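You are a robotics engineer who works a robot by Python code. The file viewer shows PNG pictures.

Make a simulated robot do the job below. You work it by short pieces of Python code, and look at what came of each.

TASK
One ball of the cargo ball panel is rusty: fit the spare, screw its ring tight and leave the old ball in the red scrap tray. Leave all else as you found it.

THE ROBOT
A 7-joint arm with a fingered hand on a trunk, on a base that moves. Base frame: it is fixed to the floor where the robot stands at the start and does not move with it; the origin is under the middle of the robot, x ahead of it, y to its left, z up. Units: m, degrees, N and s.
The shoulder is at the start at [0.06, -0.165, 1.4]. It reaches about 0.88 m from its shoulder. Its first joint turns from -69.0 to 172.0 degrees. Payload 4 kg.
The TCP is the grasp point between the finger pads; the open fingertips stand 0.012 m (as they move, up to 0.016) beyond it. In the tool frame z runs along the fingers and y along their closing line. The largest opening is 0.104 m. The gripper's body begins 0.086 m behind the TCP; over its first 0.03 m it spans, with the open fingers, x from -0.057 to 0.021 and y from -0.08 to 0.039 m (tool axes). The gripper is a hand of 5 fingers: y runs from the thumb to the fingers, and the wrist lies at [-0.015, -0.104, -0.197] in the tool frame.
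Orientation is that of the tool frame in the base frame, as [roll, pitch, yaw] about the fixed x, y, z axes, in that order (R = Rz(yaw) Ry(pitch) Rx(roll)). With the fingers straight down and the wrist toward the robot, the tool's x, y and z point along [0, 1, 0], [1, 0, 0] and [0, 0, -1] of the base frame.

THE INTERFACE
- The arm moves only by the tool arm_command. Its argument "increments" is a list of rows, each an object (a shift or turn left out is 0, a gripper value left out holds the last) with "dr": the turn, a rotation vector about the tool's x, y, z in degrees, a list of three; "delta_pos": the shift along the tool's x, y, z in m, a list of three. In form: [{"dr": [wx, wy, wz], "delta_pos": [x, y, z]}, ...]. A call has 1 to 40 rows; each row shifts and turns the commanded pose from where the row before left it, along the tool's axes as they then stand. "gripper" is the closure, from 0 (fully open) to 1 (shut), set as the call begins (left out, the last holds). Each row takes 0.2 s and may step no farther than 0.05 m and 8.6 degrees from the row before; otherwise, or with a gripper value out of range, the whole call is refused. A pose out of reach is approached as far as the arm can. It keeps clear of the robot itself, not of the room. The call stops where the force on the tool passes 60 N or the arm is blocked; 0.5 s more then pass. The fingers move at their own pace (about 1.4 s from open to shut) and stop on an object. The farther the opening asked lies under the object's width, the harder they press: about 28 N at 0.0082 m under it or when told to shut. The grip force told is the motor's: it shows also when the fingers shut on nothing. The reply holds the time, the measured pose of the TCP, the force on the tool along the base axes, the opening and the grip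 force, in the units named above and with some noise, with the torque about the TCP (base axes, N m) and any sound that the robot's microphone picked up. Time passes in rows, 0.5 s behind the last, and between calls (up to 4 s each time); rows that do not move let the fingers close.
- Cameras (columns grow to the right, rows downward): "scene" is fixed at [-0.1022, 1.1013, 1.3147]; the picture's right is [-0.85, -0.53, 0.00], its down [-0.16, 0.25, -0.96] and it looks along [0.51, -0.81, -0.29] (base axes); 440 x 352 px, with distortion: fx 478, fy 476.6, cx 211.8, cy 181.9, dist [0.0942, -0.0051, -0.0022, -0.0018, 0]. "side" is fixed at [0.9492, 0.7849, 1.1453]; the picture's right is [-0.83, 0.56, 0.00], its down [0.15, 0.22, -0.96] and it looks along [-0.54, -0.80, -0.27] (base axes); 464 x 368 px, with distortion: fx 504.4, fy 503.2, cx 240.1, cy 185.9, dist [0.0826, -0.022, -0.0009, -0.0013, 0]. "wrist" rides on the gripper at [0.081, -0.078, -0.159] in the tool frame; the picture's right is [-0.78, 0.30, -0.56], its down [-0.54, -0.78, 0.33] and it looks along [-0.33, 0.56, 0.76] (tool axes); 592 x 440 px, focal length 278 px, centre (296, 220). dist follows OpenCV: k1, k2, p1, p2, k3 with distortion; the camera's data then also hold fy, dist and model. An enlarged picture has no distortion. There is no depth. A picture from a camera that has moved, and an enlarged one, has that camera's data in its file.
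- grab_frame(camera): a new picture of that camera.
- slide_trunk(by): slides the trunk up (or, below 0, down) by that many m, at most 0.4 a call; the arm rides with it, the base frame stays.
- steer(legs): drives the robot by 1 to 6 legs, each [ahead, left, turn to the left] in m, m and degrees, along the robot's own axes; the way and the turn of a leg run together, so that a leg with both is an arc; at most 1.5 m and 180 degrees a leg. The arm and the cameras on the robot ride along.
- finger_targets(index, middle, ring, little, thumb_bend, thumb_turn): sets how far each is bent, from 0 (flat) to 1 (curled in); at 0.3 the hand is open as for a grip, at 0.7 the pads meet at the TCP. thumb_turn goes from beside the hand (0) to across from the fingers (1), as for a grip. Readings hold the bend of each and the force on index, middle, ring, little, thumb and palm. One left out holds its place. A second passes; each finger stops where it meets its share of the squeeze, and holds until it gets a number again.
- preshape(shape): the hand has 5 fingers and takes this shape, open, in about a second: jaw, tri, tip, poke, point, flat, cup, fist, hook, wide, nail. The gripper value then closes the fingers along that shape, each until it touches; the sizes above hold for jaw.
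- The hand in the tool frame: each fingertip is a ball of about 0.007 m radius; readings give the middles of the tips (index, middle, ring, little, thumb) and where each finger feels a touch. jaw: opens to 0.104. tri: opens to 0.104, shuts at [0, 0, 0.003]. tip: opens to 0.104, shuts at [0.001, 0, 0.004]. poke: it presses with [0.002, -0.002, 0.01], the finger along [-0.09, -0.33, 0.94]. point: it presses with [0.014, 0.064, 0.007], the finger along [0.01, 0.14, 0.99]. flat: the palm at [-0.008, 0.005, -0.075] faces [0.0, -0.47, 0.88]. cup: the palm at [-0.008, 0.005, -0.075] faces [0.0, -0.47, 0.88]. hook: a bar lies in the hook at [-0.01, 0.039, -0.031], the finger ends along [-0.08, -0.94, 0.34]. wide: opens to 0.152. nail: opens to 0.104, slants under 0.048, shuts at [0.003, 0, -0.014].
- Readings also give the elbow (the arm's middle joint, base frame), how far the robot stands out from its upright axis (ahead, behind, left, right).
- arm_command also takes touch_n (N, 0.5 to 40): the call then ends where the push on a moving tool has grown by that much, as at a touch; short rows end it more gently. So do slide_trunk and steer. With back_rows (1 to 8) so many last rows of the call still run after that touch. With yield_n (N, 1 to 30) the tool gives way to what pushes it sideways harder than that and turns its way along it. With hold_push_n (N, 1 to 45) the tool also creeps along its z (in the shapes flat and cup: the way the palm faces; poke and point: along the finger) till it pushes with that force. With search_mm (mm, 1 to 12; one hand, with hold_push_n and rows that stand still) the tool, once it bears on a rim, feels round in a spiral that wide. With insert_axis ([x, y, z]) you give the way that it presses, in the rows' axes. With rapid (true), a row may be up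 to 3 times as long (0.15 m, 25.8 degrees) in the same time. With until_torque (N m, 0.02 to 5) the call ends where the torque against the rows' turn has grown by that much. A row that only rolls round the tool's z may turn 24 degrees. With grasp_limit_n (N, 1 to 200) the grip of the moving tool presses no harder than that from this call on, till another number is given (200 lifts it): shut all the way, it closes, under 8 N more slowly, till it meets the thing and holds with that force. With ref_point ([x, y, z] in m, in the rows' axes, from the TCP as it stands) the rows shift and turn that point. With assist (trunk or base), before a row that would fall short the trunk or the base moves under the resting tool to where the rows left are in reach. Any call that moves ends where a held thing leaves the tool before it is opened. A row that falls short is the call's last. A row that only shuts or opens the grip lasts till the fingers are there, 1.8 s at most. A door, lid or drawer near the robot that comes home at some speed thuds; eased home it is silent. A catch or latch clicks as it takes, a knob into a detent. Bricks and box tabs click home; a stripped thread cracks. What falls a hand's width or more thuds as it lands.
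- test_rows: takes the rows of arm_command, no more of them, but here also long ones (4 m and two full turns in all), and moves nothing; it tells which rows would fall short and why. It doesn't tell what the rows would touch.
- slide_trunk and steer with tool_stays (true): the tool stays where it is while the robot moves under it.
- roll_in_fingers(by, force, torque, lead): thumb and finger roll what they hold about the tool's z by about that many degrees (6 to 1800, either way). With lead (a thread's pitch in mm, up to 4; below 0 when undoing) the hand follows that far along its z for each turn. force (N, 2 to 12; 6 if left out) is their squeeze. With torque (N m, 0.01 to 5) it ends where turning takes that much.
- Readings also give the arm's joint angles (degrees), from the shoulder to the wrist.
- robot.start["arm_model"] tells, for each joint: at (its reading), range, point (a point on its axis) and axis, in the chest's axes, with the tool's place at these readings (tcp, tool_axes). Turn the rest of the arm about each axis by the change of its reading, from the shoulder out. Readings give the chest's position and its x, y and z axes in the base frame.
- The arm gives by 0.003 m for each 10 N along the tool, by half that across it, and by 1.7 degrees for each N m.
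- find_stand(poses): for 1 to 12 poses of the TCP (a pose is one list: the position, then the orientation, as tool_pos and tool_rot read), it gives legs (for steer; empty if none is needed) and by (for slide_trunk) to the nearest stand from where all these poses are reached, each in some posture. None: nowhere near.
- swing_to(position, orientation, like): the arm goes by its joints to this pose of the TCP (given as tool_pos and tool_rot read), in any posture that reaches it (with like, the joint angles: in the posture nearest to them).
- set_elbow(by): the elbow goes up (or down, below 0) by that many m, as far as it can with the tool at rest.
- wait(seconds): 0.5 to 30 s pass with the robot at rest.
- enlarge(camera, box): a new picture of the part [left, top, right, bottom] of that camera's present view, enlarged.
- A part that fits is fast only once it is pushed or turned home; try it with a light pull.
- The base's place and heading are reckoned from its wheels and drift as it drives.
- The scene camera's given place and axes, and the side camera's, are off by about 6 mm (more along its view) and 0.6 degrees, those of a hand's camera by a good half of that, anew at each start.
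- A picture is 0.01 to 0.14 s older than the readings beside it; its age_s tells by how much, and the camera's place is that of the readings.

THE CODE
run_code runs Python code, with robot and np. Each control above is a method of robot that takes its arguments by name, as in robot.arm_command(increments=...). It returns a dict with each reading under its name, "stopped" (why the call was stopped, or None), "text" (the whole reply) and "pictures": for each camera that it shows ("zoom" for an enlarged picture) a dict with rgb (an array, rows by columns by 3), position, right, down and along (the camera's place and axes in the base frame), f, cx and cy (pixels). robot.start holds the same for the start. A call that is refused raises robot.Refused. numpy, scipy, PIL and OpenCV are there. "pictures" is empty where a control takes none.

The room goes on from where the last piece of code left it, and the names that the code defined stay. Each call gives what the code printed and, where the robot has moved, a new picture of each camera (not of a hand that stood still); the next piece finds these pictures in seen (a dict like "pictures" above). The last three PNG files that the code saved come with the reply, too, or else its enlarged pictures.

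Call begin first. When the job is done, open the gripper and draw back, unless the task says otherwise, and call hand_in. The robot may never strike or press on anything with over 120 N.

Request:
begin()

```text
The code runs in /workdir/runs/start0.
clock: 0.0
tool_pos: [0.2035, 0.2367, 0.9637]
tool_rot: [180.0, 0.0, 90.0]
force: [0.1, -0.6, -0.2]
ft_torque: [0.01, -0.01, -0.01]
width: 0.1034
grip_force: 0.1
shape: jaw
bend: [0.3, 0.3, 0.3, 0.3, 0.3, 0.97]
finger forces: [0.1, 0.0, 0.0, 0.0, 0.0, 0.1]
fingertips: [[0.0061, 0.0582, 0.003], [-0.0107, 0.0592, 0.0035], [-0.0278, 0.0589, -0.0003], [-0.0428, 0.0576, -0.019], [0.0, -0.0588, 0.002]]
joint angles: [-4.3, -11.1, -80.3, 99.7, 136.9, 98.9, -111.2]
elbow: [0.0391, -0.0769, 1.0689]
trunk travel left (down, up): [-0.895, 0.015]
robot x, y, heading: [0.0006, 0.0012, -0.1]
stands out: [0.28, 0.24, 0.27, 0.24]
chest position: [0.0009, 0.0011, 1.401]
chest axes: [[1.0, 0.0, -0.0003], [0.0, 1.0, -0.0001], [0.0003, 0.0001, 1.0]]
at 0 s; pictures: scene, wrist, side
```

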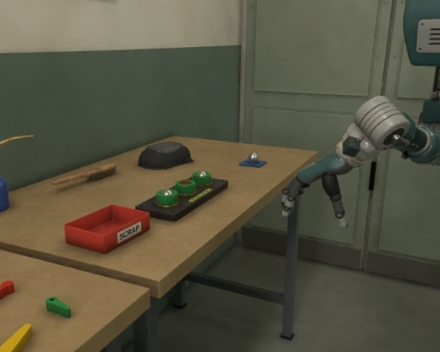

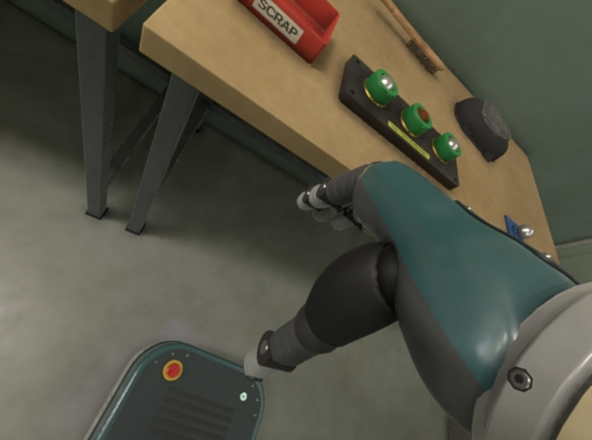

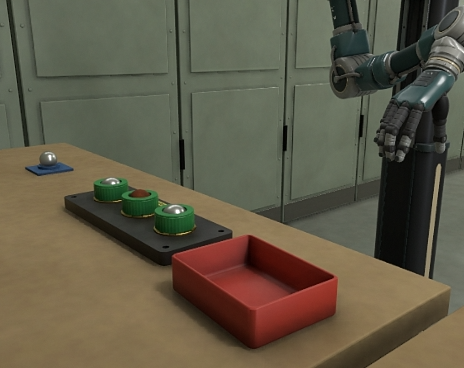

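```python
print(robot.start.keys())
for k,v in robot.start.items():
    if k not in('pictures','text'): print(k,v)
for c,p in robot.start['pictures'].items():
    print(c,{k:v for k,v in p.items() if k!='rgb'})
from PIL import Image
def save(p,name): Image.fromarray(np.asarray(p['rgb']).astype(np.uint8)).save(name)
r=robot.enlarge(camera='side',box=[55,160,245,280]); save(r['pictures']['zoom'],'a.png'); Z1=r['pictures']['zoom']
print({k:v for k,v in Z1.items() if k!='rgb'}, Z1['rgb'].shape)
r=robot.enlarge(camera='scene',box=[125,135,285,235]); save(r['pictures']['zoom'],'b.png'); Z2=r['pictures']['zoom']
r=robot.enlarge(camera='wrist',box=[330,40,560,260]); save(r['pictures']['zoom'],'c.png'); Z3=r['pictures']['zoom']
```

```text
dict_keys(['stopped', 'text', 'clock', 'tool_pos', 'tool_rot', 'force', 'ft_torque', 'width', 'grip_force', 'shape', 'bend', 'finger forces', 'fingertips', 'joint angles', 'elbow', 'trunk travel left (down, up)', 'robot x, y, heading', 'stands out', 'chest position', 'chest axes', 'pictures', 'arm_model'])
stopped None
clock 0.0
tool_pos [0.2035, 0.2367, 0.9637]
tool_rot [180.0, 0.0, 90.0]
force [0.1, -0.6, -0.2]
ft_torque [0.01, -0.01, -0.01]
width 0.1034
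grip_force 0.1
shape jaw
bend [0.3, 0.3, 0.3, 0.3, 0.3, 0.97]
finger forces [0.1, 0.0, 0.0, 0.0, 0.0, 0.1]
fingertips [[0.0061, 0.0582, 0.003], [-0.0107, 0.0592, 0.0035], [-0.0278, 0.0589, -0.0003], [-0.0428, 0.0576, -0.019], [0.0, -0.0588, 0.002]]
joint angles [-4.3, -11.1, -80.3, 99.7, 136.9, 98.9, -111.2]
elbow [0.0391, -0.0769, 1.0689]
trunk travel left (down, up) [-0.895, 0.015]
robot x, y, heading [0.0006, 0.0012, -0.1]
stands out [0.28, 0.24, 0.27, 0.24]
chest position [0.0009, 0.0011, 1.401]
chest axes [[1.0, 0.0, -0.0003], [0.0, 1.0, -0.0001], [0.0003, 0.0001, 1.0]]
arm_model {'at': [-4.28, -11.12, -80.28, 99.7, 136.93, 98.93, -111.24], 'range': [[-66.0, 170.0], [-23.0, 147.0], [-147.0, 147.0], [2.0, 144.0], [-164.0, 164.0], [-115.0, 115.0], [-172.0, 172.0]], 'point': [[0.0596, -0.0951, -0.0001], [0.0596, -0.1651, -0.0001], [0.0522, -0.1454, -0.0999], [0.0385, -0.0802, -0.3292], [0.0573, 0.0212, -0.3132], [0.0991, 0.2216, -0.2393], [0.1323, 0.2216, -0.2832]], 'axis': [[0.0, -1.0, -0.0001], [-0.9972, 0.0, 0.0743], [-0.0729, 0.1929, -0.9785], [0.9805, -0.1656, -0.1057], [0.1921, 0.9208, 0.3394], [-0.7443, 0.3621, -0.5611], [0.602, 0.0001, -0.7985]], 'slides': [False, False, False, False, False, False, False], 'tcp': [0.2036, 0.2366, -0.4365], 'tool_axes': [[-0.0002, 1.0, 0.0], [1.0, 0.0002, 0.0002], [0.0002, 0.0, -1.0]]}
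scene {'position': array([-0.1022,  1.1013,  1.3147]), 'right': array([-0.8456, -0.5338,  0.    ]), 'down': array([-0.1574,  0.2494, -0.9555]), 'along': array([ 0.5101, -0.808 , -0.2949]), 'f': 478.0, 'cx': 211.8, 'cy': 181.9, 'fy': 476.6, 'dist': array([ 0.0942, -0.0051, -0.0022, -0.0018,  0.    ]), 'model': 'radial', 'age_s': 0.118}
wrist {'position': array([0.1249, 0.3188, 1.1222]), 'right': array([ 0.2973, -0.7756,  0.5568]), 'down': array([-0.7764, -0.5358, -0.3318]), 'along': array([ 0.5557, -0.3337, -0.7615]), 'f': 277.8, 'cx': 296.0, 'cy': 220.0, 'age_s': 0.103}
side {'position': array([0.9492, 0.7849, 1.1453]), 'right': array([-0.829 ,  0.5592,  0.    ]), 'down': array([ 0.1491,  0.221 , -0.9638]), 'along': array([-0.539 , -0.799 , -0.2666]), 'f': 504.4, 'cx': 240.1, 'cy': 185.9, 'fy': 503.2, 'dist': array([ 0.0826, -0.022 , -0.0009, -0.0013,  0.    ]), 'model': 'radial', 'age_s': 0.099}
{'position': array([0.9492, 0.7849, 1.1453]), 'right': array([-0.829 ,  0.5592,  0.    ]), 'down': array([ 0.1491,  0.221 , -0.9638]), 'along': array([-0.539 , -0.799 , -0.2666]), 'f': 1246.2, 'cx': 451.7, 'cy': 102.6, 'age_s': 0.099} (374, 464, 3)
at 0 s; pictures: a.png, b.png, c.png
```

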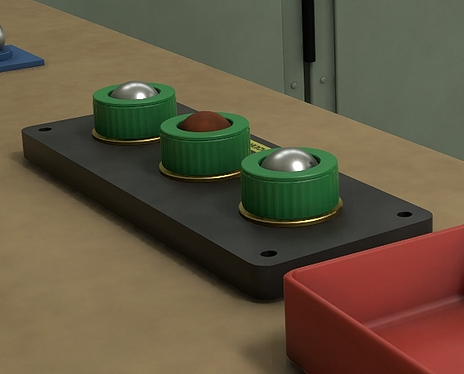

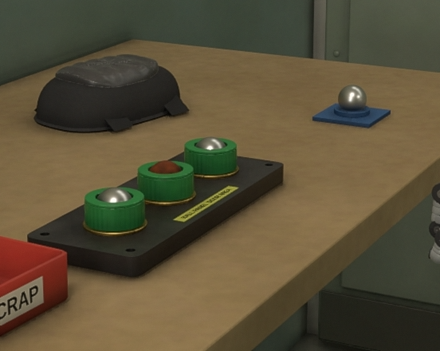

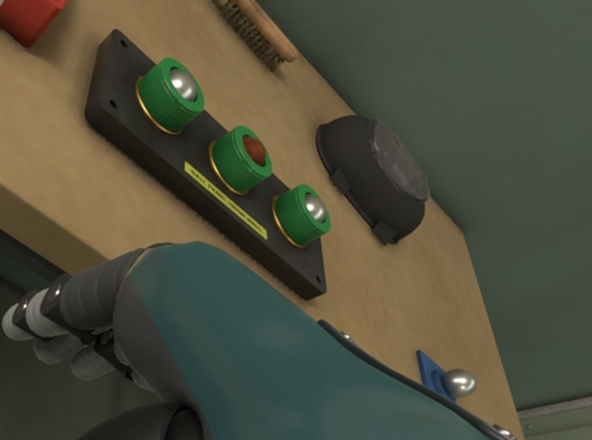

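```python
import cv2
def zoom(cam,box,name=None,up=2):
    r=robot.enlarge(camera=cam,box=list(box)); p=r['pictures']['zoom']
    if name:
        im=Image.fromarray(np.asarray(p['rgb']).astype(np.uint8))
        im=im.resize((im.width*up,im.height*up),Image.BICUBIC); im.save(name)
    return p
def ray(p,u,v):
    f=p['f']; fy=p.get('fy',f)
    if 'dist' in p and p['dist'] is not None:
        K=np.array([[f,0,p['cx']],[0,fy,p['cy']],[0,0,1]])
        x,y=cv2.undistortPoints(np.array([[[u,v]]],float),K,np.array(p['dist']))[0,0]
    else: x,y=(u-p['cx'])/f,(v-p['cy'])/fy
    d=np.array(p['along'])+x*np.array(p['right'])+y*np.array(p['down'])
    return np.array(p['position']),d/np.linalg.norm(d)
def tri(rs):
    A=np.zeros((3,3));b=np.zeros(3)
    for o,d in rs:
        M=np.eye(3)-np.outer(d,d);A+=M;b+=M@o
    x=np.linalg.solve(A,b)
    return x,[float(np.linalg.norm(np.cross(x-o,d))) for o,d in rs]
def onz(p,u,v,z):
    o,d=ray(p,u,v); return o+d*(z-o[2])/d[2]
def proj(p,X):
    X=np.atleast_2d(X)-np.array(p['position'])
    x=X@np.array(p['right']);y=X@np.array(p['down']);z=X@np.array(p['along'])
    f=p['f']; fy=p.get('fy',f)
    if 'dist' in p and p['dist'] is not None:
        K=np.array([[f,0,p['cx']],[0,fy,p['cy']],[0,0,1]])
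        return cv2.projectPoints(np.c_[x,y,z],np.zeros(3),np.zeros(3),K,np.array(p['dist']))[0][:,0]
    return np.c_[p['cx']+f*x/z,p['cy']+fy*y/z]
A1=zoom('side',[90,165,205,245],'a.png')
A2=zoom('scene',[145,160,225,220],'b.png')
A3=zoom('wrist',[360,60,470,170],'c.png')
for p in (A1,A2,A3): print(p['f'],p['cx'],p['cy'],p['rgb'].shape)
```

```text
2056.3 606.8 108.8 (374, 464, 3)
2633.6 367.0 130.4 (351, 440, 3)
1111.1 -180.0 640.0 (440, 592, 3)
at 0 s; pictures: a.png, b.png, c.png
```

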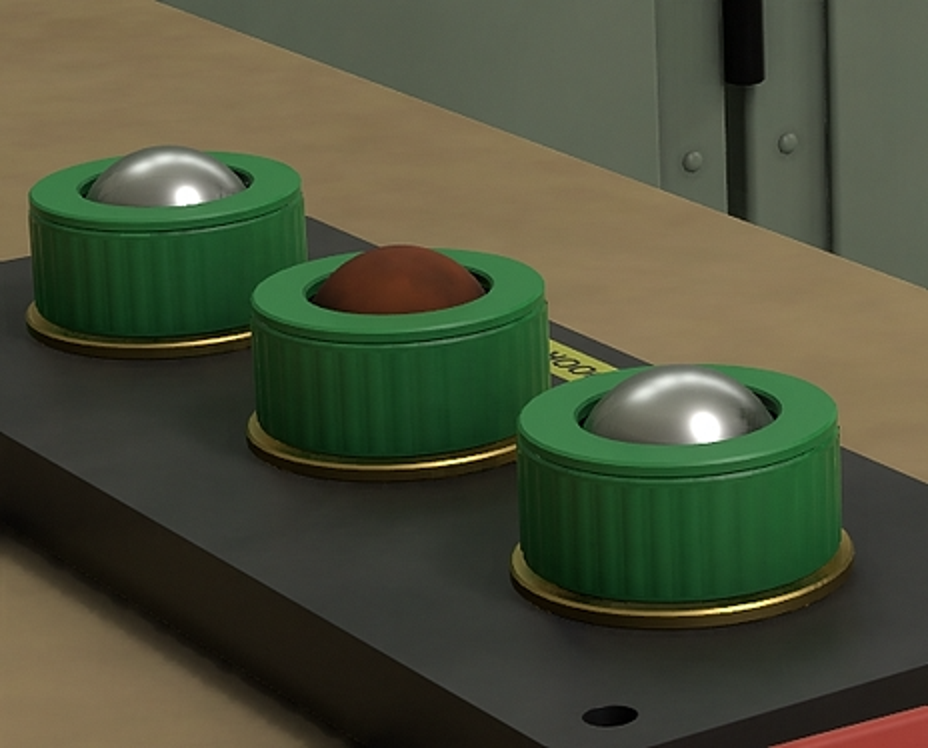

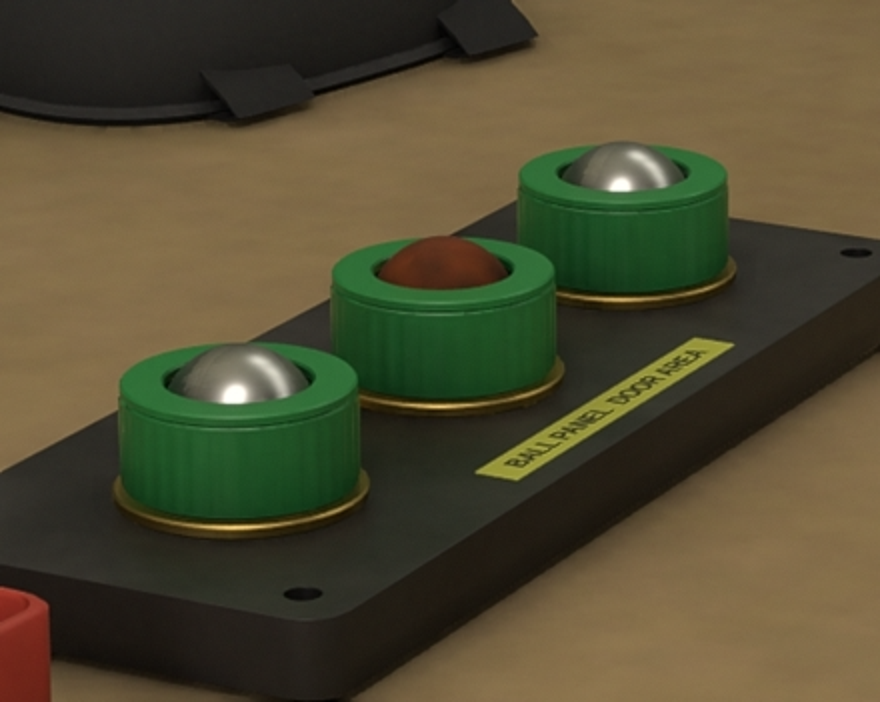

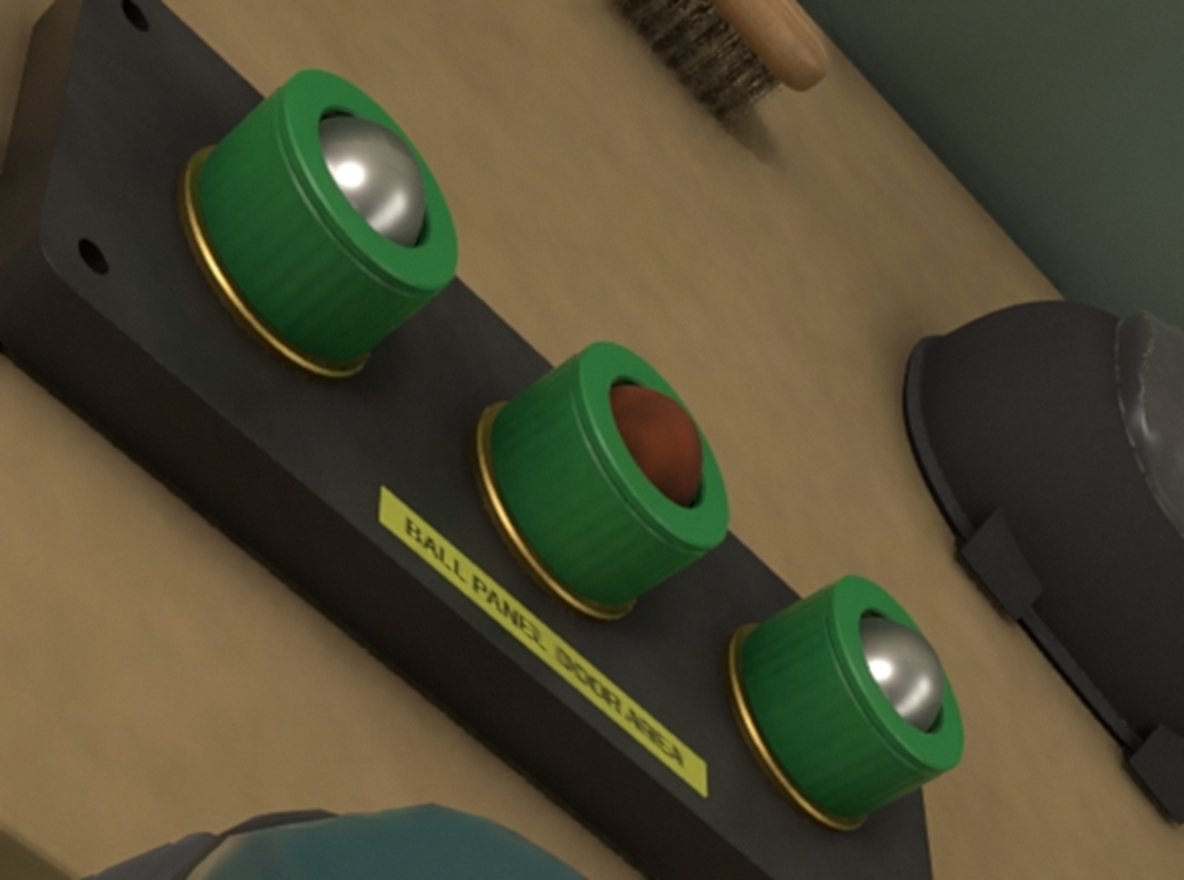

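```python
np.set_printoptions(precision=4,suppress=True)
def r2(p,u,v,up=2): return ray(p,(u+.5)/up-.5,(v+.5)/up-.5)
pts={'r1':((678,418),(238,381),(370,180)),'r2':((399,291),(443,272),(654,445)),'r3':((165,185),(623,177),(901,672))}
for k,(a,b,c) in pts.items():
    print(k,tri([r2(A1,*a),r2(A2,*b),r2(A3,*c)]), tri([r2(A1,*a),r2(A2,*b)]))
# ring diameter
x,_=tri([r2(A1,399,291),r2(A2,443,272),r2(A3,654,445)])
for p,w in ((A1,(549-251)/2),(A2,(556-331)/2)):
    z=(x-p['position'])@p['along']; print('dia',w*z/p['f'], z)
print('spare',tri([ray(Z2,352,98),ray(Z3,459,383),ray(robot.start['pictures']['side'],48,159)]))
S=robot.start['pictures']
print('hole',tri([ray(Z1,404,214),r2(A2,302,594),r2(A3,93,256)]))
print('hole',tri([ray(Z1,268,253),ray(Z2,45,234),r2(A3,135,15)]))
print('table corner',tri([ray(S['side'],449,288),ray(S['scene'],159,281),ray(S['wrist'],143,25)]))
B1=zoom('side',[15,135,90,190],'a.png')
B2=zoom('scene',[225,135,285,180],'b.png')
B3=zoom('wrist',[485,200,560,255],'c.png')
```

```text
r1 (array([0.6382, 0.1564, 0.9164]), [0.0016176718881255087, 0.0029751172874536214, 0.0026189880519168107]) (array([0.6378, 0.152 , 0.915 ]), [4.2647933224796424e-05, 4.264793322479953e-05])
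r2 (array([0.6487, 0.0571, 0.9169]), [0.0015114105751334185, 0.0033267387857331154, 0.002700532883966693]) (array([0.6482, 0.0523, 0.9152]), [0.0006877793656373815, 0.000687779365637155])
r3 (array([ 0.6595, -0.0422,  0.9174]), [0.001668499764608172, 0.004239587257561882, 0.003192585306874276]) (array([ 0.6588, -0.0476,  0.9152]), [0.0016254552777593858, 0.0016254552777593546])
dia 0.05828848829859037 0.8044202583113516
dia 0.0574159453300356 1.344094521077171
spare (array([ 0.6747, -0.4004,  0.8932]), [0.006198798121293997, 0.00470149611046809, 0.001941195898868411])
hole (array([0.5866, 0.2004, 0.887 ]), [0.0017545136514155269, 0.0025375497079457164, 0.0024477253089754077])
hole (array([0.6792, 0.211 , 0.8877]), [0.0020155812920593127, 0.003231767169817692, 0.0029482930890365427])
table corner (array([0.4211, 0.4618, 0.8611]), [0.004178342054734612, 0.0015921861920090833, 0.004924156233542651])
at 0 s; pictures: a.png, b.png, c.png
```

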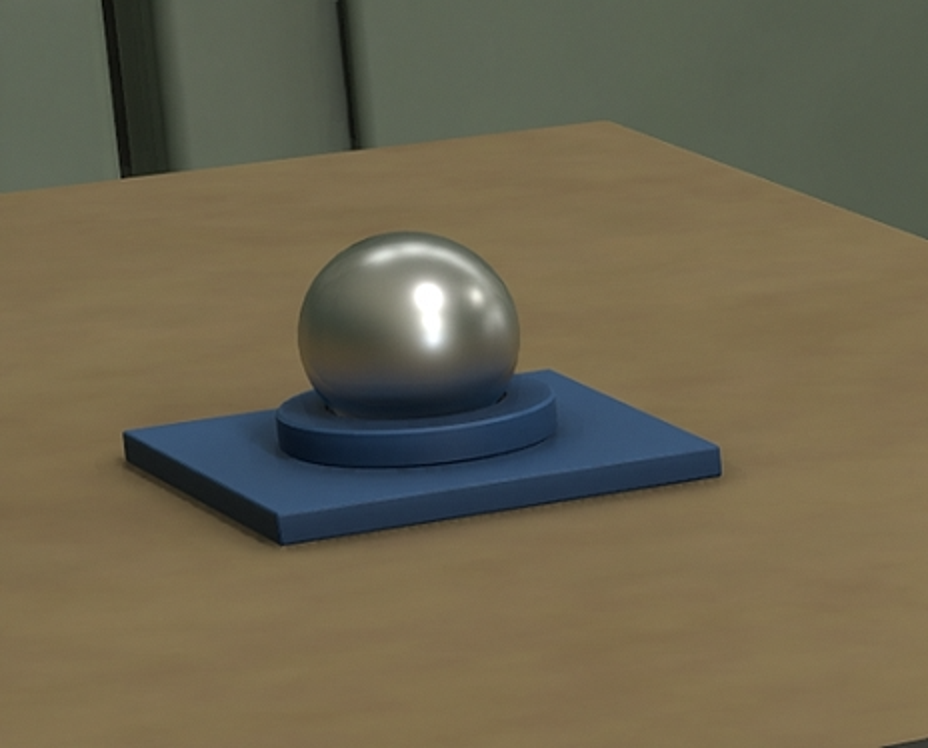

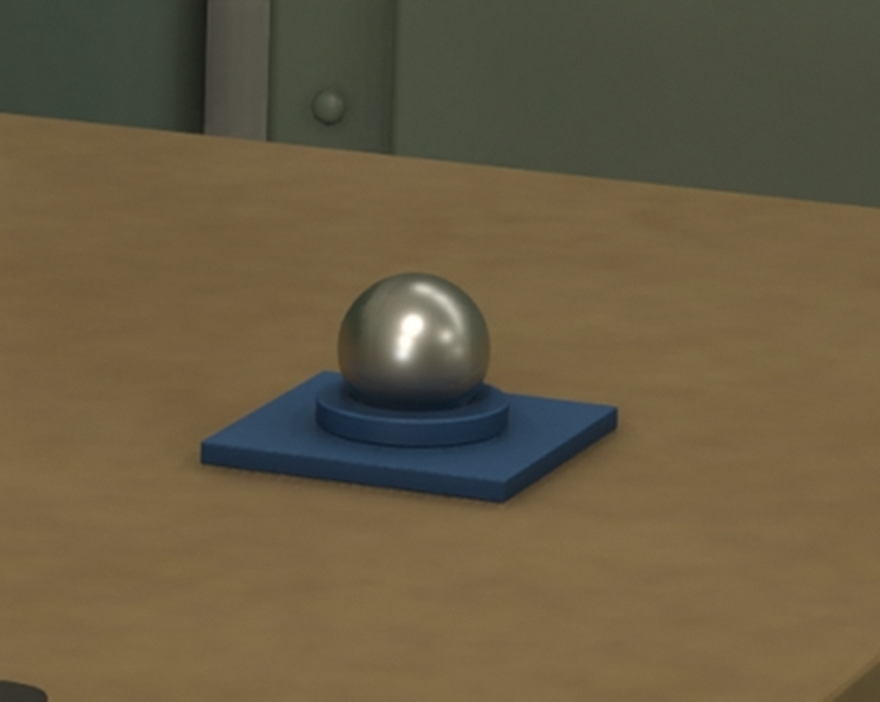

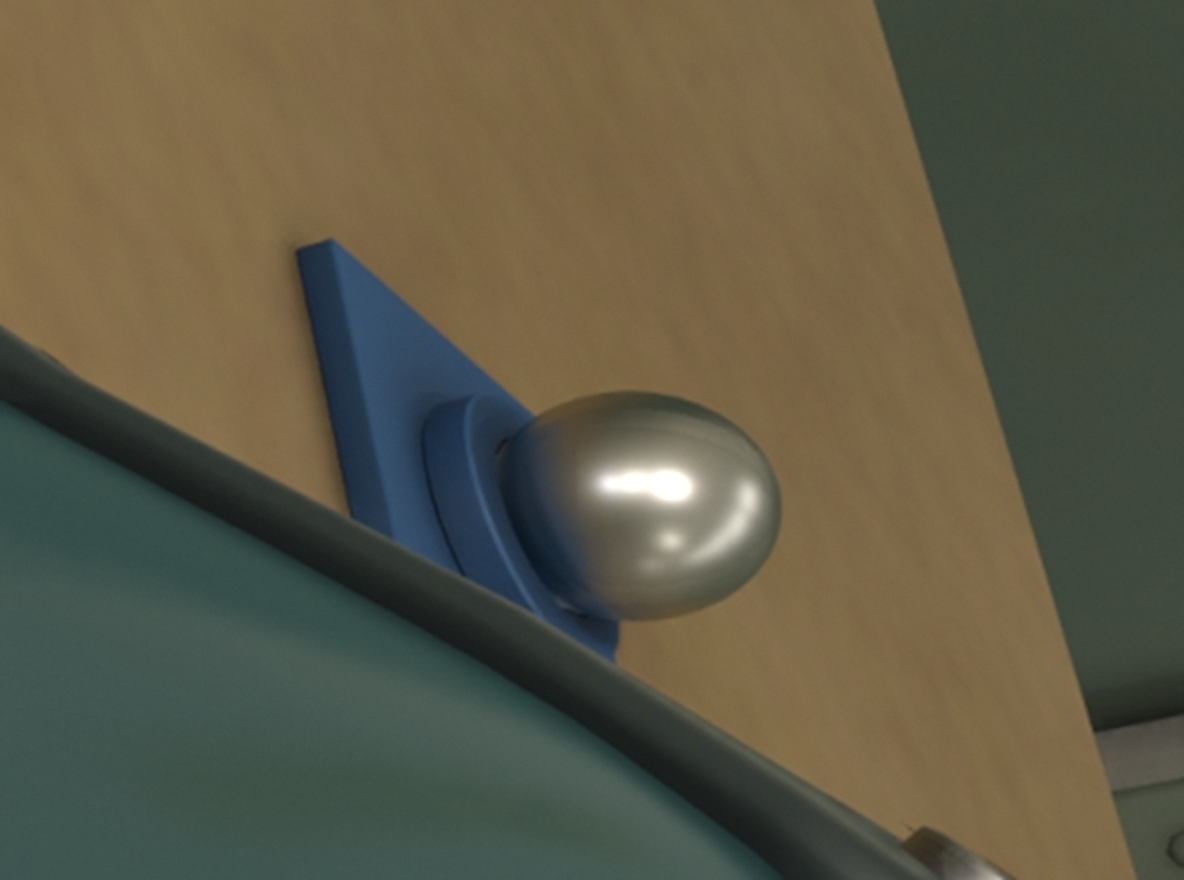

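```python
from scipy.spatial.transform import Rotation as Rot
from scipy.optimize import least_squares
x,e=tri([r2(B1,409,334),r2(B2,414,347),r2(B3,641,505)]);print('spare',x,e)
for p,w in ((B1,(437-232)/2),(B2,(490-338)/2)):
    z=(x-p['position'])@p['along']; print('dia',w*z/p['f'], z)
# tray
for a,b in (((337,277),(104,231)),((254,311),(65,225)),((172,256),(112,205)),((249,236),(150,213))):
    print('tray',tri([ray(S['side'],*a),ray(S['scene'],*b)]))
for uv in ((449,288),(300,225),(180,184),(66,143)):
    print('edge',onz(S['side'],*uv,0.864))
AM=robot.start['arm_model']
def fk(q):
    R=np.eye(3);t=np.zeros(3); pts=[]
    for i in range(7):
        a=np.array(AM['axis'][i]);a=a/np.linalg.norm(a);p=np.array(AM['point'][i])
        Ri=Rot.from_rotvec(a*np.radians(q[i]-AM['at'][i])).as_matrix()
        pts.append(R@p+t)
        t=t+R@(p-Ri@p);R=R@Ri
    return R@np.array(AM['tcp'])+t,R@np.array(AM['tool_axes']).T,pts
lo=np.array([r[0] for r in AM['range']]);hi=np.array([r[1] for r in AM['range']])
def Rd(yaw): return Rot.from_euler('xyz',[180,0,yaw],degrees=True).as_matrix()
def ik(P,R,q0):
    def f(q):
        p,r,_=fk(q)
        return np.r_[(p-P)*100,Rot.from_matrix(r@R.T).as_rotvec()*20,(q-q0)*1e-4]
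    s=least_squares(f,np.clip(q0,lo+3.1,hi-3.1),bounds=(lo+3,hi-3),max_nfev=60)
    return s.x,np.linalg.norm(s.fun[:6])
for dx,dy,dz in ((0.15,0.1,0),(0.2,0.1,0),(0.15,0.15,-0.1),(0.2,0.15,-0.1)):
    ch=np.array([dx,dy,1.401+dz]); P=np.array([0.648,0.055,0.905])-ch
    q0,e=ik(P,Rd(90),np.array(AM['at']))
    print(dx,dy,dz,q0.round(0),e)
    for sg in (1,-1):
        q=q0.copy();last=90
        for y in range(90,90+sg*200,sg*15):
            q1,e=ik(P,Rd(y),q)
            if e>0.05:break
            q=q1;last=y
        print('   ',last,q.round(0))
```

```text
spare [ 0.6743 -0.4002  0.8929] [0.0017962409466094915, 0.006404768158721176, 0.004951264984405504]
dia 0.036993320998066036 1.162384282326549
dia 0.03756068434526956 1.7336726922996195
tray (array([0.5896, 0.4329, 0.9132]), [0.004591625424397168, 0.004591625424397291])
tray (array([0.7002, 0.4381, 0.9074]), [0.002017269852603855, 0.0020172698526037362])
tray (array([0.7074, 0.2834, 0.9074]), [0.00012317061741230574, 0.00012317061741217816])
tray (array([0.5926, 0.2768, 0.9063]), [0.0009650244680602159, 0.0009650244680600285])
edge [0.4302 0.4627 0.864 ]
edge [0.4336 0.1954 0.864 ]
edge [ 0.4775 -0.1418  0.864 ]
edge [ 0.5417 -0.745   0.864 ]
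0.15 0.1 0 [  -0.  -10.  -10.   98.  161.   63. -169.] 0.8790840193003742
    90 [  -0.  -10.  -10.   98.  161.   63. -169.]
    90 [  -0.  -10.  -10.   98.  161.   63. -169.]
0.2 0.1 0 [  -9.   -9.  -12.  107.  161.   63. -169.] 0.6126662534414624
    90 [  -9.   -9.  -12.  107.  161.   63. -169.]
    90 [  -9.   -9.  -12.  107.  161.   63. -169.]
0.15 0.15 -0.1 [   3.   -6.  -12.  114.  161.   81. -169.] 2.7231683911219795
    90 [   3.   -6.  -12.  114.  161.   81. -169.]
    90 [   3.   -6.  -12.  114.  161.   81. -169.]
0.2 0.15 -0.1 [  -5.   -5.  -14.  122.  161.   82. -169.] 2.3835973175671863
    90 [  -5.   -5.  -14.  122.  161.   82. -169.]
    90 [  -5.   -5.  -14.  122.  161.   82. -169.]
at 0 s; pictures: none, as the robot has not moved
```

```python
import time
rng=np.random.default_rng(0)
AX=[np.array(a)/np.linalg.norm(a) for a in AM['axis']]; PT=[np.array(p) for p in AM['point']]
def rod(a,th):
    K=np.array([[0,-a[2],a[1]],[a[2],0,-a[0]],[-a[1],a[0],0]]);return np.eye(3)+np.sin(th)*K+(1-np.cos(th))*K@K
TA=np.array(AM['tool_axes']).T
def fk(q):
    R=np.eye(3);t=np.zeros(3); pts=[];axs=[]
    for i in range(7):
        Ri=rod(AX[i],np.radians(q[i]-AM['at'][i]))
        pts.append(R@PT[i]+t);axs.append(R@AX[i])
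        t=t+R@(PT[i]-Ri@PT[i]);R=R@Ri
    return R@np.array(AM['tcp'])+t,R@TA,np.array(pts),np.array(axs)
def ik(P,R,q0,it=60):
    q=np.array(q0,float)
    for k in range(it):
        p,r,pts,axs=fk(q)
        e=np.r_[P-p,0.3*Rot.from_matrix(R@r.T).as_rotvec()]
        if np.linalg.norm(e)<1e-4:break
        J=np.vstack([np.cross(axs,p-pts).T,0.3*axs.T])
        w=np.ones(7)
        for _ in range(2):
            Jw=J*w
            dq=np.degrees(w*(Jw.T@np.linalg.solve(Jw@Jw.T+1e-4*np.eye(6),e)))
            bad=((q+dq>hi-2)&(dq>0))|((q+dq<lo+2)&(dq<0))
            if not bad.any():break
            w[bad]=0.05
        dq*=min(1,20/max(1e-9,abs(dq).max()))
        q=np.clip(q+dq,lo+2,hi-2)
    return q,np.linalg.norm(e)
t0=time.time()
ch=np.array([0.17,0.1,1.401]); P=np.array([0.648,0.055,0.905])-ch
for yaw in range(-30,271,30):
    sols=[]
    for k in range(25):
        q,e=ik(P,Rd(yaw),rng.uniform(lo,hi))
        if e<2e-4: sols.append((np.minimum(q-lo,hi-q).min(),q))
    sols.sort(key=lambda s:-s[0])
    a=[s for s in sols if s[1][5]>0][:1]; b=[s for s in sols if s[1][5]<0][:1]
    print(yaw,len(sols),[(round(m),q.round(0)) for m,q in a+b])
print(time.time()-t0)
```

```text
-30 1 [(2, array([  83.,   -6., -145.,   61.,  -66.,   77.,   -1.]))]
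0 13 [(7, array([  53.,   12.,  -90.,   74., -138.,  108.,  -23.])), (10, array([  57.,   12.,  -96.,   74.,   49., -105.,  160.]))]
30 16 [(16, array([ 10.,  -7., -28.,  87., 141.,  96., -97.])), (23, array([  68.,   15., -115.,   87.,   46.,  -92.,  149.]))]
60 11 [(17, array([   1.,   -5.,  -23.,   97.,  147.,   78., -127.])), (26, array([ 18.,  17., -51.,  97., -12., -89.,  80.]))]
90 12 [(4, array([  84.,   18., -142.,  102., -160.,   56.,  -50.])), (42, array([ 51.,  35., -96., 102.,  12., -66.,  90.]))]
120 14 [(7, array([  27.,   37.,  -61.,  101., -157.,   50., -150.])), (43, array([ 41.,  41., -81., 101.,  22., -45.,  47.]))]
150 13 [(19, array([  77.,   35., -128.,   93., -134.,   11., -147.])), (29, array([  71.,   39., -118.,   93.,   57.,  -16.,   16.]))]
180 8 [(54, array([ 54.,  38., -87.,  81., -82.,  43., 118.])), (60, array([ 47.,  37., -77.,  81.,  92., -49., -62.]))]
210 10 [(50, array([ 57.,  29., -87.,  68., -73.,  65.,  86.])), (44, array([  65.,   29., -102.,   68.,  120.,  -58.,  -98.]))]
240 9 [(38, array([  65.,   19., -101.,   56.,  -64.,   77.,   59.])), (33, array([  60.,   19.,  -90.,   56.,  106.,  -82., -119.]))]
270 10 [(28, array([  69.,   10., -111.,   49.,  -66.,   87.,   36.])), (24, array([  65.,   11., -101.,   49.,  105.,  -91., -143.]))]
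5.904083490371704
at 0 s; pictures: none, as the robot has not moved
```

```python
print('leg',onz(S['wrist'],136,231,0),onz(S['wrist'],97,215,0), onz(S['scene'],288,337,0), onz(S['scene'],180,307,0))
def track(ch,P,yaws,q0):
    q=np.array(q0,float);out=[]
    for y in yaws:
        q,e=ik(np.array(P)-ch,Rd(y),q)
        out.append((y,round(e,4),q.round(0)))
    return out
for ch in ([0.15,0.08,1.401],[0.15,0.08,1.33]):
    ch=np.array(ch);print(ch)
    for o in track(ch,[0.648,0.055,0.905],range(60,271,30),[18,17,-51,97,-12,-89,80]):print(o)
    print('spare',track(ch,[0.674,-0.40,0.895],[60,90,120],[30,40,-60,90,0,-60,60]))
    print('tray',track(ch,[0.648,0.355,0.895],[90,120,150],[60,20,-90,90,0,-60,60]))
```

```text
leg [0.4873 0.4128 0.    ] [0.4717 0.5439 0.    ] [ 0.6079 -0.6689  0.    ] [ 1.1652 -0.6077  0.    ]
[0.15  0.08  1.401]
(60, np.float64(0.0), array([ 21.,  13., -52.,  92., -12., -88.,  80.]))
(90, np.float64(0.0), array([ 23.,  24., -56.,  98.,   2., -70.,  59.]))
(120, np.float64(0.0), array([ 31.,  33., -63.,  96.,  24., -50.,  32.]))
(150, np.float64(0.0), array([ 46.,  37., -79.,  89.,  62., -36., -11.]))
(180, np.float64(0.0001), array([ 52.,  33., -82.,  76.,  96., -47., -63.]))
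(210, np.float64(0.0), array([ 56.,  24., -82.,  61., 105., -68., -95.]))
(240, np.float64(0.0), array([  60.,   13.,  -87.,   47.,  104.,  -85., -122.]))
(270, np.float64(0.0), array([  62.,    4.,  -93.,   37.,   98.,  -96., -147.]))
spare [(60, np.float64(0.0), array([ 25.,  61., -51.,  74.,  32., -37.,  61.])), (90, np.float64(0.0), array([ 37.,  66., -71.,  65.,  87., -18.,  -5.])), (120, np.float64(0.0), array([ 29.,  55., -41.,  47., 110., -46., -71.]))]
tray [(90, np.float64(0.0), array([ 44., -21., -83.,  46.,   4., -68.,  82.])), (120, np.float64(0.0), array([ 47., -12., -86.,  56.,  17., -52.,  55.])), (150, np.float64(0.0), array([ 54.,  -9., -93.,  53.,  51., -35.,  12.]))]
[0.15 0.08 1.33]
(60, np.float64(0.0001), array([ 24.,  14., -49., 102.,  -9., -99.,  75.]))
(90, np.float64(0.0), array([ 25.,  25., -52., 107.,   6., -81.,  55.]))
(120, np.float64(0.0), array([ 31.,  34., -56., 106.,  28., -62.,  28.]))
(150, np.float64(0.0), array([ 42.,  39., -64.,  98.,  60., -51., -10.]))
(180, np.float64(0.0), array([ 49.,  36., -69.,  86.,  87., -59., -53.]))
(210, np.float64(0.0001), array([ 55.,  28., -71.,  73.,  98., -76., -85.]))
(240, np.float64(0.0), array([  60.,   18.,  -76.,   60.,   98.,  -93., -112.]))
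(270, np.float64(0.0), array([  64.,   11.,  -83.,   53.,   93., -104., -137.]))
spare [(60, np.float64(0.0), array([ 25.,  69., -47.,  84.,  38., -45.,  60.])), (90, np.float64(0.0), array([ 31.,  72., -56.,  77.,  77., -28.,   3.])), (120, np.float64(0.0), array([ 33.,  66., -49.,  61., 112., -45., -60.]))]
tray [(90, np.float64(0.0), array([ 48., -17., -81.,  60.,   8., -79.,  80.])), (120, np.float64(0.0), array([ 51.,  -8., -83.,  68.,  21., -62.,  54.])), (150, np.float64(0.0), array([ 58.,  -5., -87.,  65.,  48., -46.,  17.]))]
at 0 s; pictures: none, as the robot has not moved
```

```python
last=robot.start
def pose(r=None):
    r=r or last
    return np.array(r['tool_pos']),Rot.from_euler('xyz',r['tool_rot'],degrees=True).as_matrix()
def show(r,keys=('stopped','tool_pos','tool_rot','force','ft_torque','width','grip_force','joint angles')):
    print(' | '.join(f"{k}:{r.get(k)}" for k in keys))
def do(fn,quiet=False,**kw):
    global last
    r=getattr(robot,fn)(**kw); last=r
    if not quiet: show(r)
    for l in r['text'].split('\n'):
        if any(w in l.lower() for w in ('sound','heard','click','thud','crack')): print('  >>',l)
    return r
def rows_to(P=None,R=None,step=0.02,dstep=6,frm=None):
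    p0,R0=frm or pose()
    P=p0 if P is None else np.array(P,float); R=R0 if R is None else R
    rv=Rot.from_matrix(R0.T@R).as_rotvec()
    n=max(1,int(np.ceil(max(np.linalg.norm(P-p0)/step,np.degrees(np.linalg.norm(rv))/dstep))))
    rows=[];Rc=R0
    for i in range(n):
        rows.append({'dr':np.degrees(rv/n).tolist(),'delta_pos':(Rc.T@((P-p0)/n)).tolist()})
        Rc=Rc@Rot.from_rotvec(rv/n).as_matrix()
    return rows
def go(P=None,R=None,step=0.02,dstep=6,quiet=False,**kw):
    rows=rows_to(P,R,step,dstep)
    while rows:
        r=do('arm_command',quiet=quiet,increments=rows[:40],**kw); rows=rows[40:]
        if r['stopped']:break
    return r
r=go([0.25,0.2,1.08])
print(r['text'])
ch=np.array(r['chest position'])
q,e=ik(np.array([0.40,0.0,1.06])-ch,Rd(100),[23,24,-56,98,2,-70,59]);print(q,e)
```

```text
stopped:None | tool_pos:[0.2277, 0.2188, 1.0219] | tool_rot:[180.0, 0.0, 90.0] | force:[0.2, 0.2, 1.5] | ft_torque:[0.0, 0.0, -0.01] | width:0.1036 | grip_force:0.0 | joint angles:[6.3, -11.0, -82.4, 109.2, 145.4, 111.5, -113.0]
clock: 1.3
tool_pos: [0.2277, 0.2188, 1.0219]
tool_rot: [180.0, 0.0, 90.0]
force: [0.2, 0.2, 1.5]
ft_torque: [0.0, 0.0, -0.01]
width: 0.1036
grip_force: 0.0
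shape: jaw
bend: [0.3, 0.3, 0.3, 0.3, 0.3, 0.97]
finger forces: [0.1, 0.0, 0.0, 0.1, 0.0, 0.0]
fingertips: [[0.0061, 0.0582, 0.003], [-0.0107, 0.0592, 0.0035], [-0.0278, 0.0589, -0.0003], [-0.0428, 0.0576, -0.019], [0.0, -0.0588, 0.002]]
joint angles: [6.3, -11.0, -82.4, 109.2, 145.4, 111.5, -113.0]
elbow: [0.0994, -0.0805, 1.0703]
out of reach, approached as far as the arm can: row 4 (row 4: the arm would meet the robot's body; short by 0.008 m and 0.0 degrees)
joints allow a turn about the tool's z of: [0.0, -40.0]
trunk travel left (down, up): [-0.895, 0.015]
robot x, y, heading: [0.0006, 0.0012, -0.1]
stands out: [0.304, 0.24, 0.252, 0.24]
chest position: [0.0014, 0.0011, 1.4007]
chest axes: [[1.0, 0.0, -0.0006], [0.0, 1.0, 0.0], [0.0006, 0.0, 1.0]]
[ 25.4823  28.2032 -55.6455 131.5639   8.948  -96.6299  53.7035] 7.285513948205277e-07
at 1 s; pictures: scene, wrist, side
```

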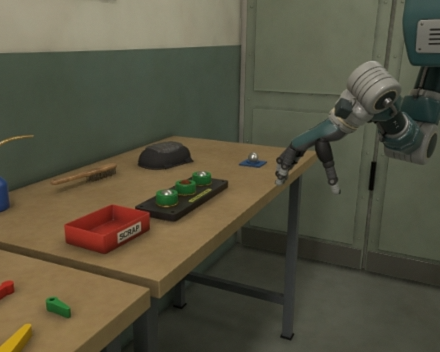

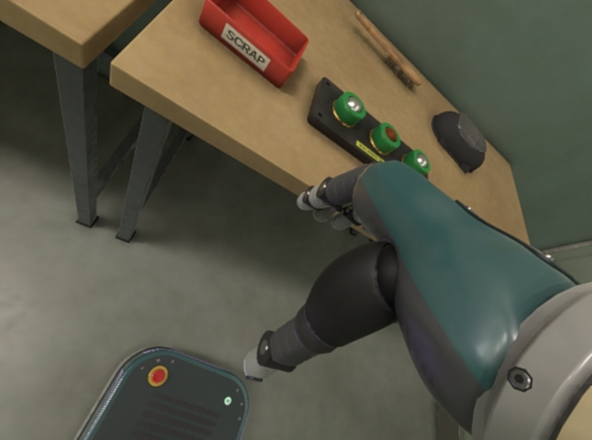

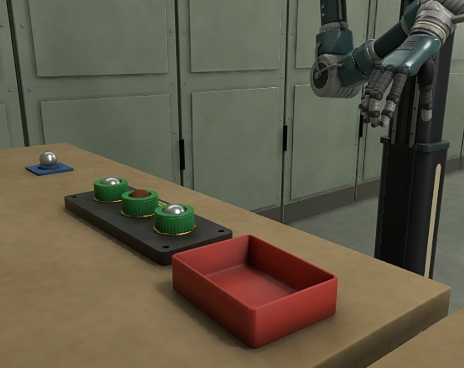

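```python
q,e=ik(np.array([0.43,0.0,1.05])-ch,Rd(120),[31,33,-63,96,24,-50,32]);print(q,e)
try:
    r=do('swing_to',position=[0.43,0.0,1.05],orientation=[180,0,120],like=q.tolist()); print(r['text'])
except robot.Refused as ex: print('refused',ex)
```

```text
[ 34.6809  36.9648 -59.6305 125.2925  26.457  -76.901   40.2557] 2.1221371901473523e-07
stopped:None | tool_pos:[0.43, -0.0004, 1.051] | tool_rot:[-179.9, -0.1, 120.2] | force:[-0.1, -0.3, -0.7] | ft_torque:[-0.02, -0.02, -0.03] | width:0.1036 | grip_force:0.0 | joint angles:[34.0, 35.8, -58.6, 125.4, 26.2, -78.1, 39.4]
clock: 6.8
tool_pos: [0.43, -0.0004, 1.051]
tool_rot: [-179.9, -0.1, 120.2]
force: [-0.1, -0.3, -0.7]
ft_torque: [-0.02, -0.02, -0.03]
width: 0.1036
grip_force: 0.0
shape: jaw
bend: [0.3, 0.3, 0.3, 0.3, 0.3, 0.97]
finger forces: [0.0, 0.0, 0.0, 0.1, 0.0, 0.0]
fingertips: [[0.0061, 0.0582, 0.003], [-0.0107, 0.0592, 0.0035], [-0.0278, 0.0589, -0.0003], [-0.0428, 0.0576, -0.019], [0.0, -0.0588, 0.002]]
joint angles: [34.0, 35.8, -58.6, 125.4, 26.2, -78.1, 39.4]
elbow: [0.2268, -0.3492, 1.1669]
trunk travel left (down, up): [-0.895, 0.015]
robot x, y, heading: [0.0006, 0.0012, -0.1]
stands out: [0.511, 0.24, 0.24, 0.428]
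chest position: [0.0019, -0.0018, 1.3986]
chest axes: [[1.0, 0.0, -0.0019], [0.0, 1.0, 0.002], [0.0019, -0.002, 1.0]]
at 7 s; pictures: scene, wrist, side
```

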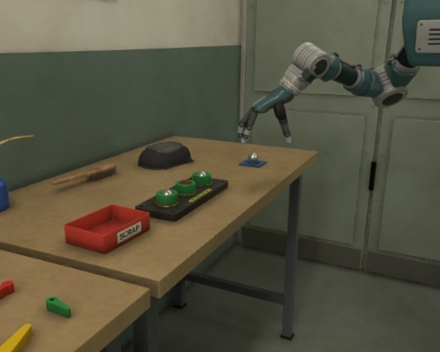

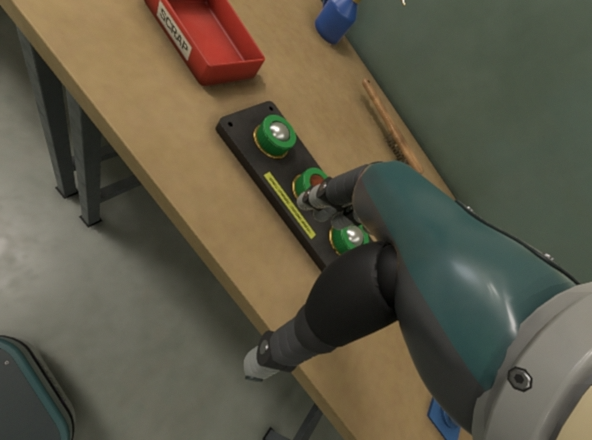

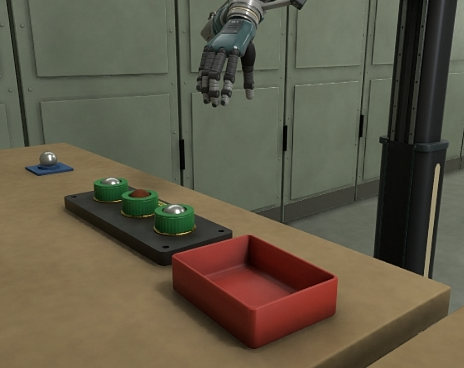

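```python
r=do('steer',legs=[[0.16,0.10,0]]); print(r['text'])
```

```text
stopped:None | tool_pos:[0.5914, 0.0984, 1.0501] | tool_rot:[-179.9, -0.1, 119.9] | force:[0.5, 0.1, 0.5] | ft_torque:[-0.01, 0.02, -0.01] | width:0.1036 | grip_force:0.0 | joint angles:[33.9, 35.9, -58.6, 125.4, 26.2, -78.0, 39.4]
clock: 9.1
tool_pos: [0.5914, 0.0984, 1.0501]
tool_rot: [-179.9, -0.1, 119.9]
force: [0.5, 0.1, 0.5]
ft_torque: [-0.01, 0.02, -0.01]
width: 0.1036
grip_force: 0.0
shape: jaw
bend: [0.3, 0.3, 0.3, 0.3, 0.3, 0.97]
finger forces: [0.1, 0.0, 0.1, 0.0, 0.0, 0.0]
fingertips: [[0.0061, 0.0582, 0.003], [-0.0107, 0.0592, 0.0035], [-0.0278, 0.0589, -0.0003], [-0.0428, 0.0576, -0.019], [0.0, -0.0588, 0.002]]
joint angles: [33.9, 35.9, -58.6, 125.4, 26.2, -78.0, 39.4]
elbow: [0.3869, -0.2507, 1.1703]
trunk travel left (down, up): [-0.894, 0.016]
robot x, y, heading: [0.1597, 0.103, -0.3]
stands out: [0.511, 0.24, 0.24, 0.429]
chest position: [0.1632, 0.0959, 1.4]
chest axes: [[1.0, -0.0043, -0.0019], [0.0043, 1.0, 0.002], [0.0019, -0.002, 1.0]]
at 9 s; pictures: scene, wrist, side
```

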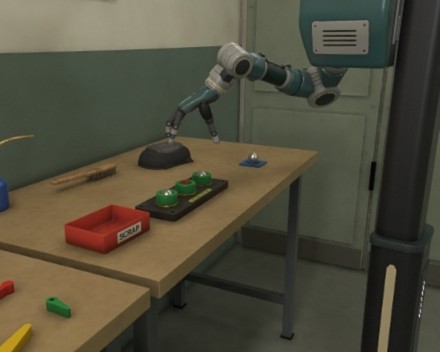

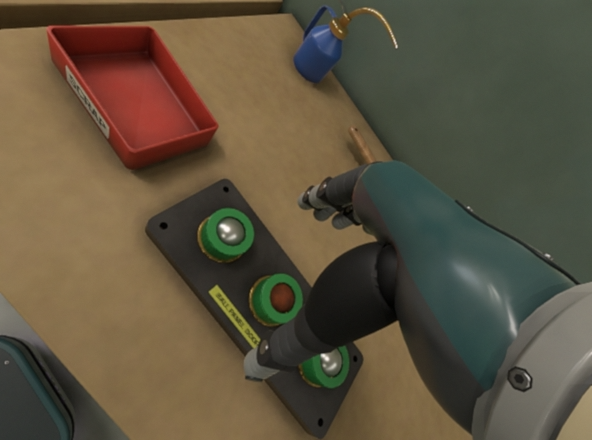

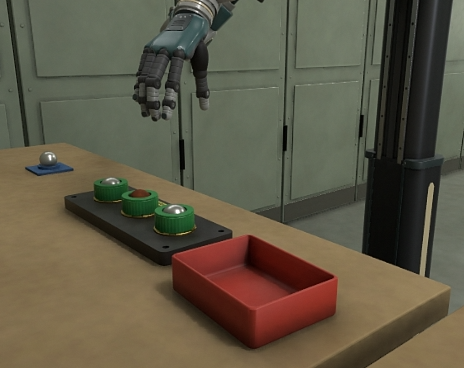

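```python
views=[]
def snap(X=None,half=50):
    r=robot.grab_frame(camera='wrist'); p=r['pictures']['wrist']
    d={'full':p,'pose':pose(r if 'tool_pos' in r else last)}
    if X is not None:
        u,v=proj(p,np.array(X))[0]
        box=[int(max(0,u-half*1.345)),int(max(0,v-half)),int(min(592,u+half*1.345)),int(min(440,v+half))]
        d['zoom']=zoom('wrist',box)
    return d
C=np.array([0.648,0.055,0.916])
for yaw in (90,130,170,210,250):
    r=go([C[0],C[1],0.975],Rd(yaw),dstep=6)
    if 'out of reach' in r['text']: print(r['text']);break
    do('wait',quiet=True,seconds=0.6)
    views.append(snap(C,60))
def tile(ims,cols,name,sc=1):
    h,w=ims[0].shape[:2]
    rows=(len(ims)+cols-1)//cols
    T=np.zeros((rows*h,cols*w,3),np.uint8)
    for i,im in enumerate(ims):
        im=cv2.resize(np.asarray(im).astype(np.uint8),(w,h)); T[i//cols*h:(i//cols+1)*h,i%cols*w:(i%cols+1)*w]=im
    I=Image.fromarray(T)
    if sc!=1:I=I.resize((int(I.width*sc),int(I.height*sc)),Image.BICUBIC)
    I.save(name)
tile([v['zoom']['rgb'] for v in views],3,'a.png')
tile([v['full']['rgb'] for v in views],3,'b.png')
```

```text
stopped:None | tool_pos:[0.6474, 0.0523, 0.9735] | tool_rot:[180.0, 0.1, 90.2] | force:[-0.1, -0.2, 0.1] | ft_torque:[0.03, -0.02, 0.0] | width:0.1036 | grip_force:0.1 | joint angles:[26.3, 30.3, -55.3, 111.0, 7.6, -79.7, 58.6]
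stopped:None | tool_pos:[0.6478, 0.0553, 0.9773] | tool_rot:[-179.8, -0.1, 129.8] | force:[0.5, -0.2, 0.4] | ft_torque:[-0.02, -0.01, -0.01] | width:0.1036 | grip_force:0.1 | joint angles:[36.1, 41.2, -62.1, 107.5, 38.3, -54.8, 20.2]
stopped:None | tool_pos:[0.6488, 0.0557, 0.9744] | tool_rot:[179.6, -0.1, 170.2] | force:[-0.5, -0.8, 0.0] | ft_torque:[-0.04, 0.01, -0.01] | width:0.1036 | grip_force:0.1 | joint angles:[46.8, 40.7, -68.6, 94.0, 81.0, -52.9, -40.5]
stopped:None | tool_pos:[0.6472, 0.0566, 0.9763] | tool_rot:[-179.7, 0.1, -149.8] | force:[0.6, -0.1, 1.0] | ft_torque:[0.01, 0.01, 0.02] | width:0.1036 | grip_force:0.1 | joint angles:[53.8, 31.2, -70.9, 78.0, 97.0, -76.1, -84.0]
stopped:None | tool_pos:[0.648, 0.0542, 0.975] | tool_rot:[179.8, 0.2, -110.1] | force:[0.0, 0.4, 0.6] | ft_torque:[-0.01, 0.0, 0.01] | width:0.1036 | grip_force:0.2 | joint angles:[60.5, 19.9, -77.7, 63.3, 97.1, -96.9, -118.6]
at 21 s; pictures: scene, wrist, side, a.png, b.png
```

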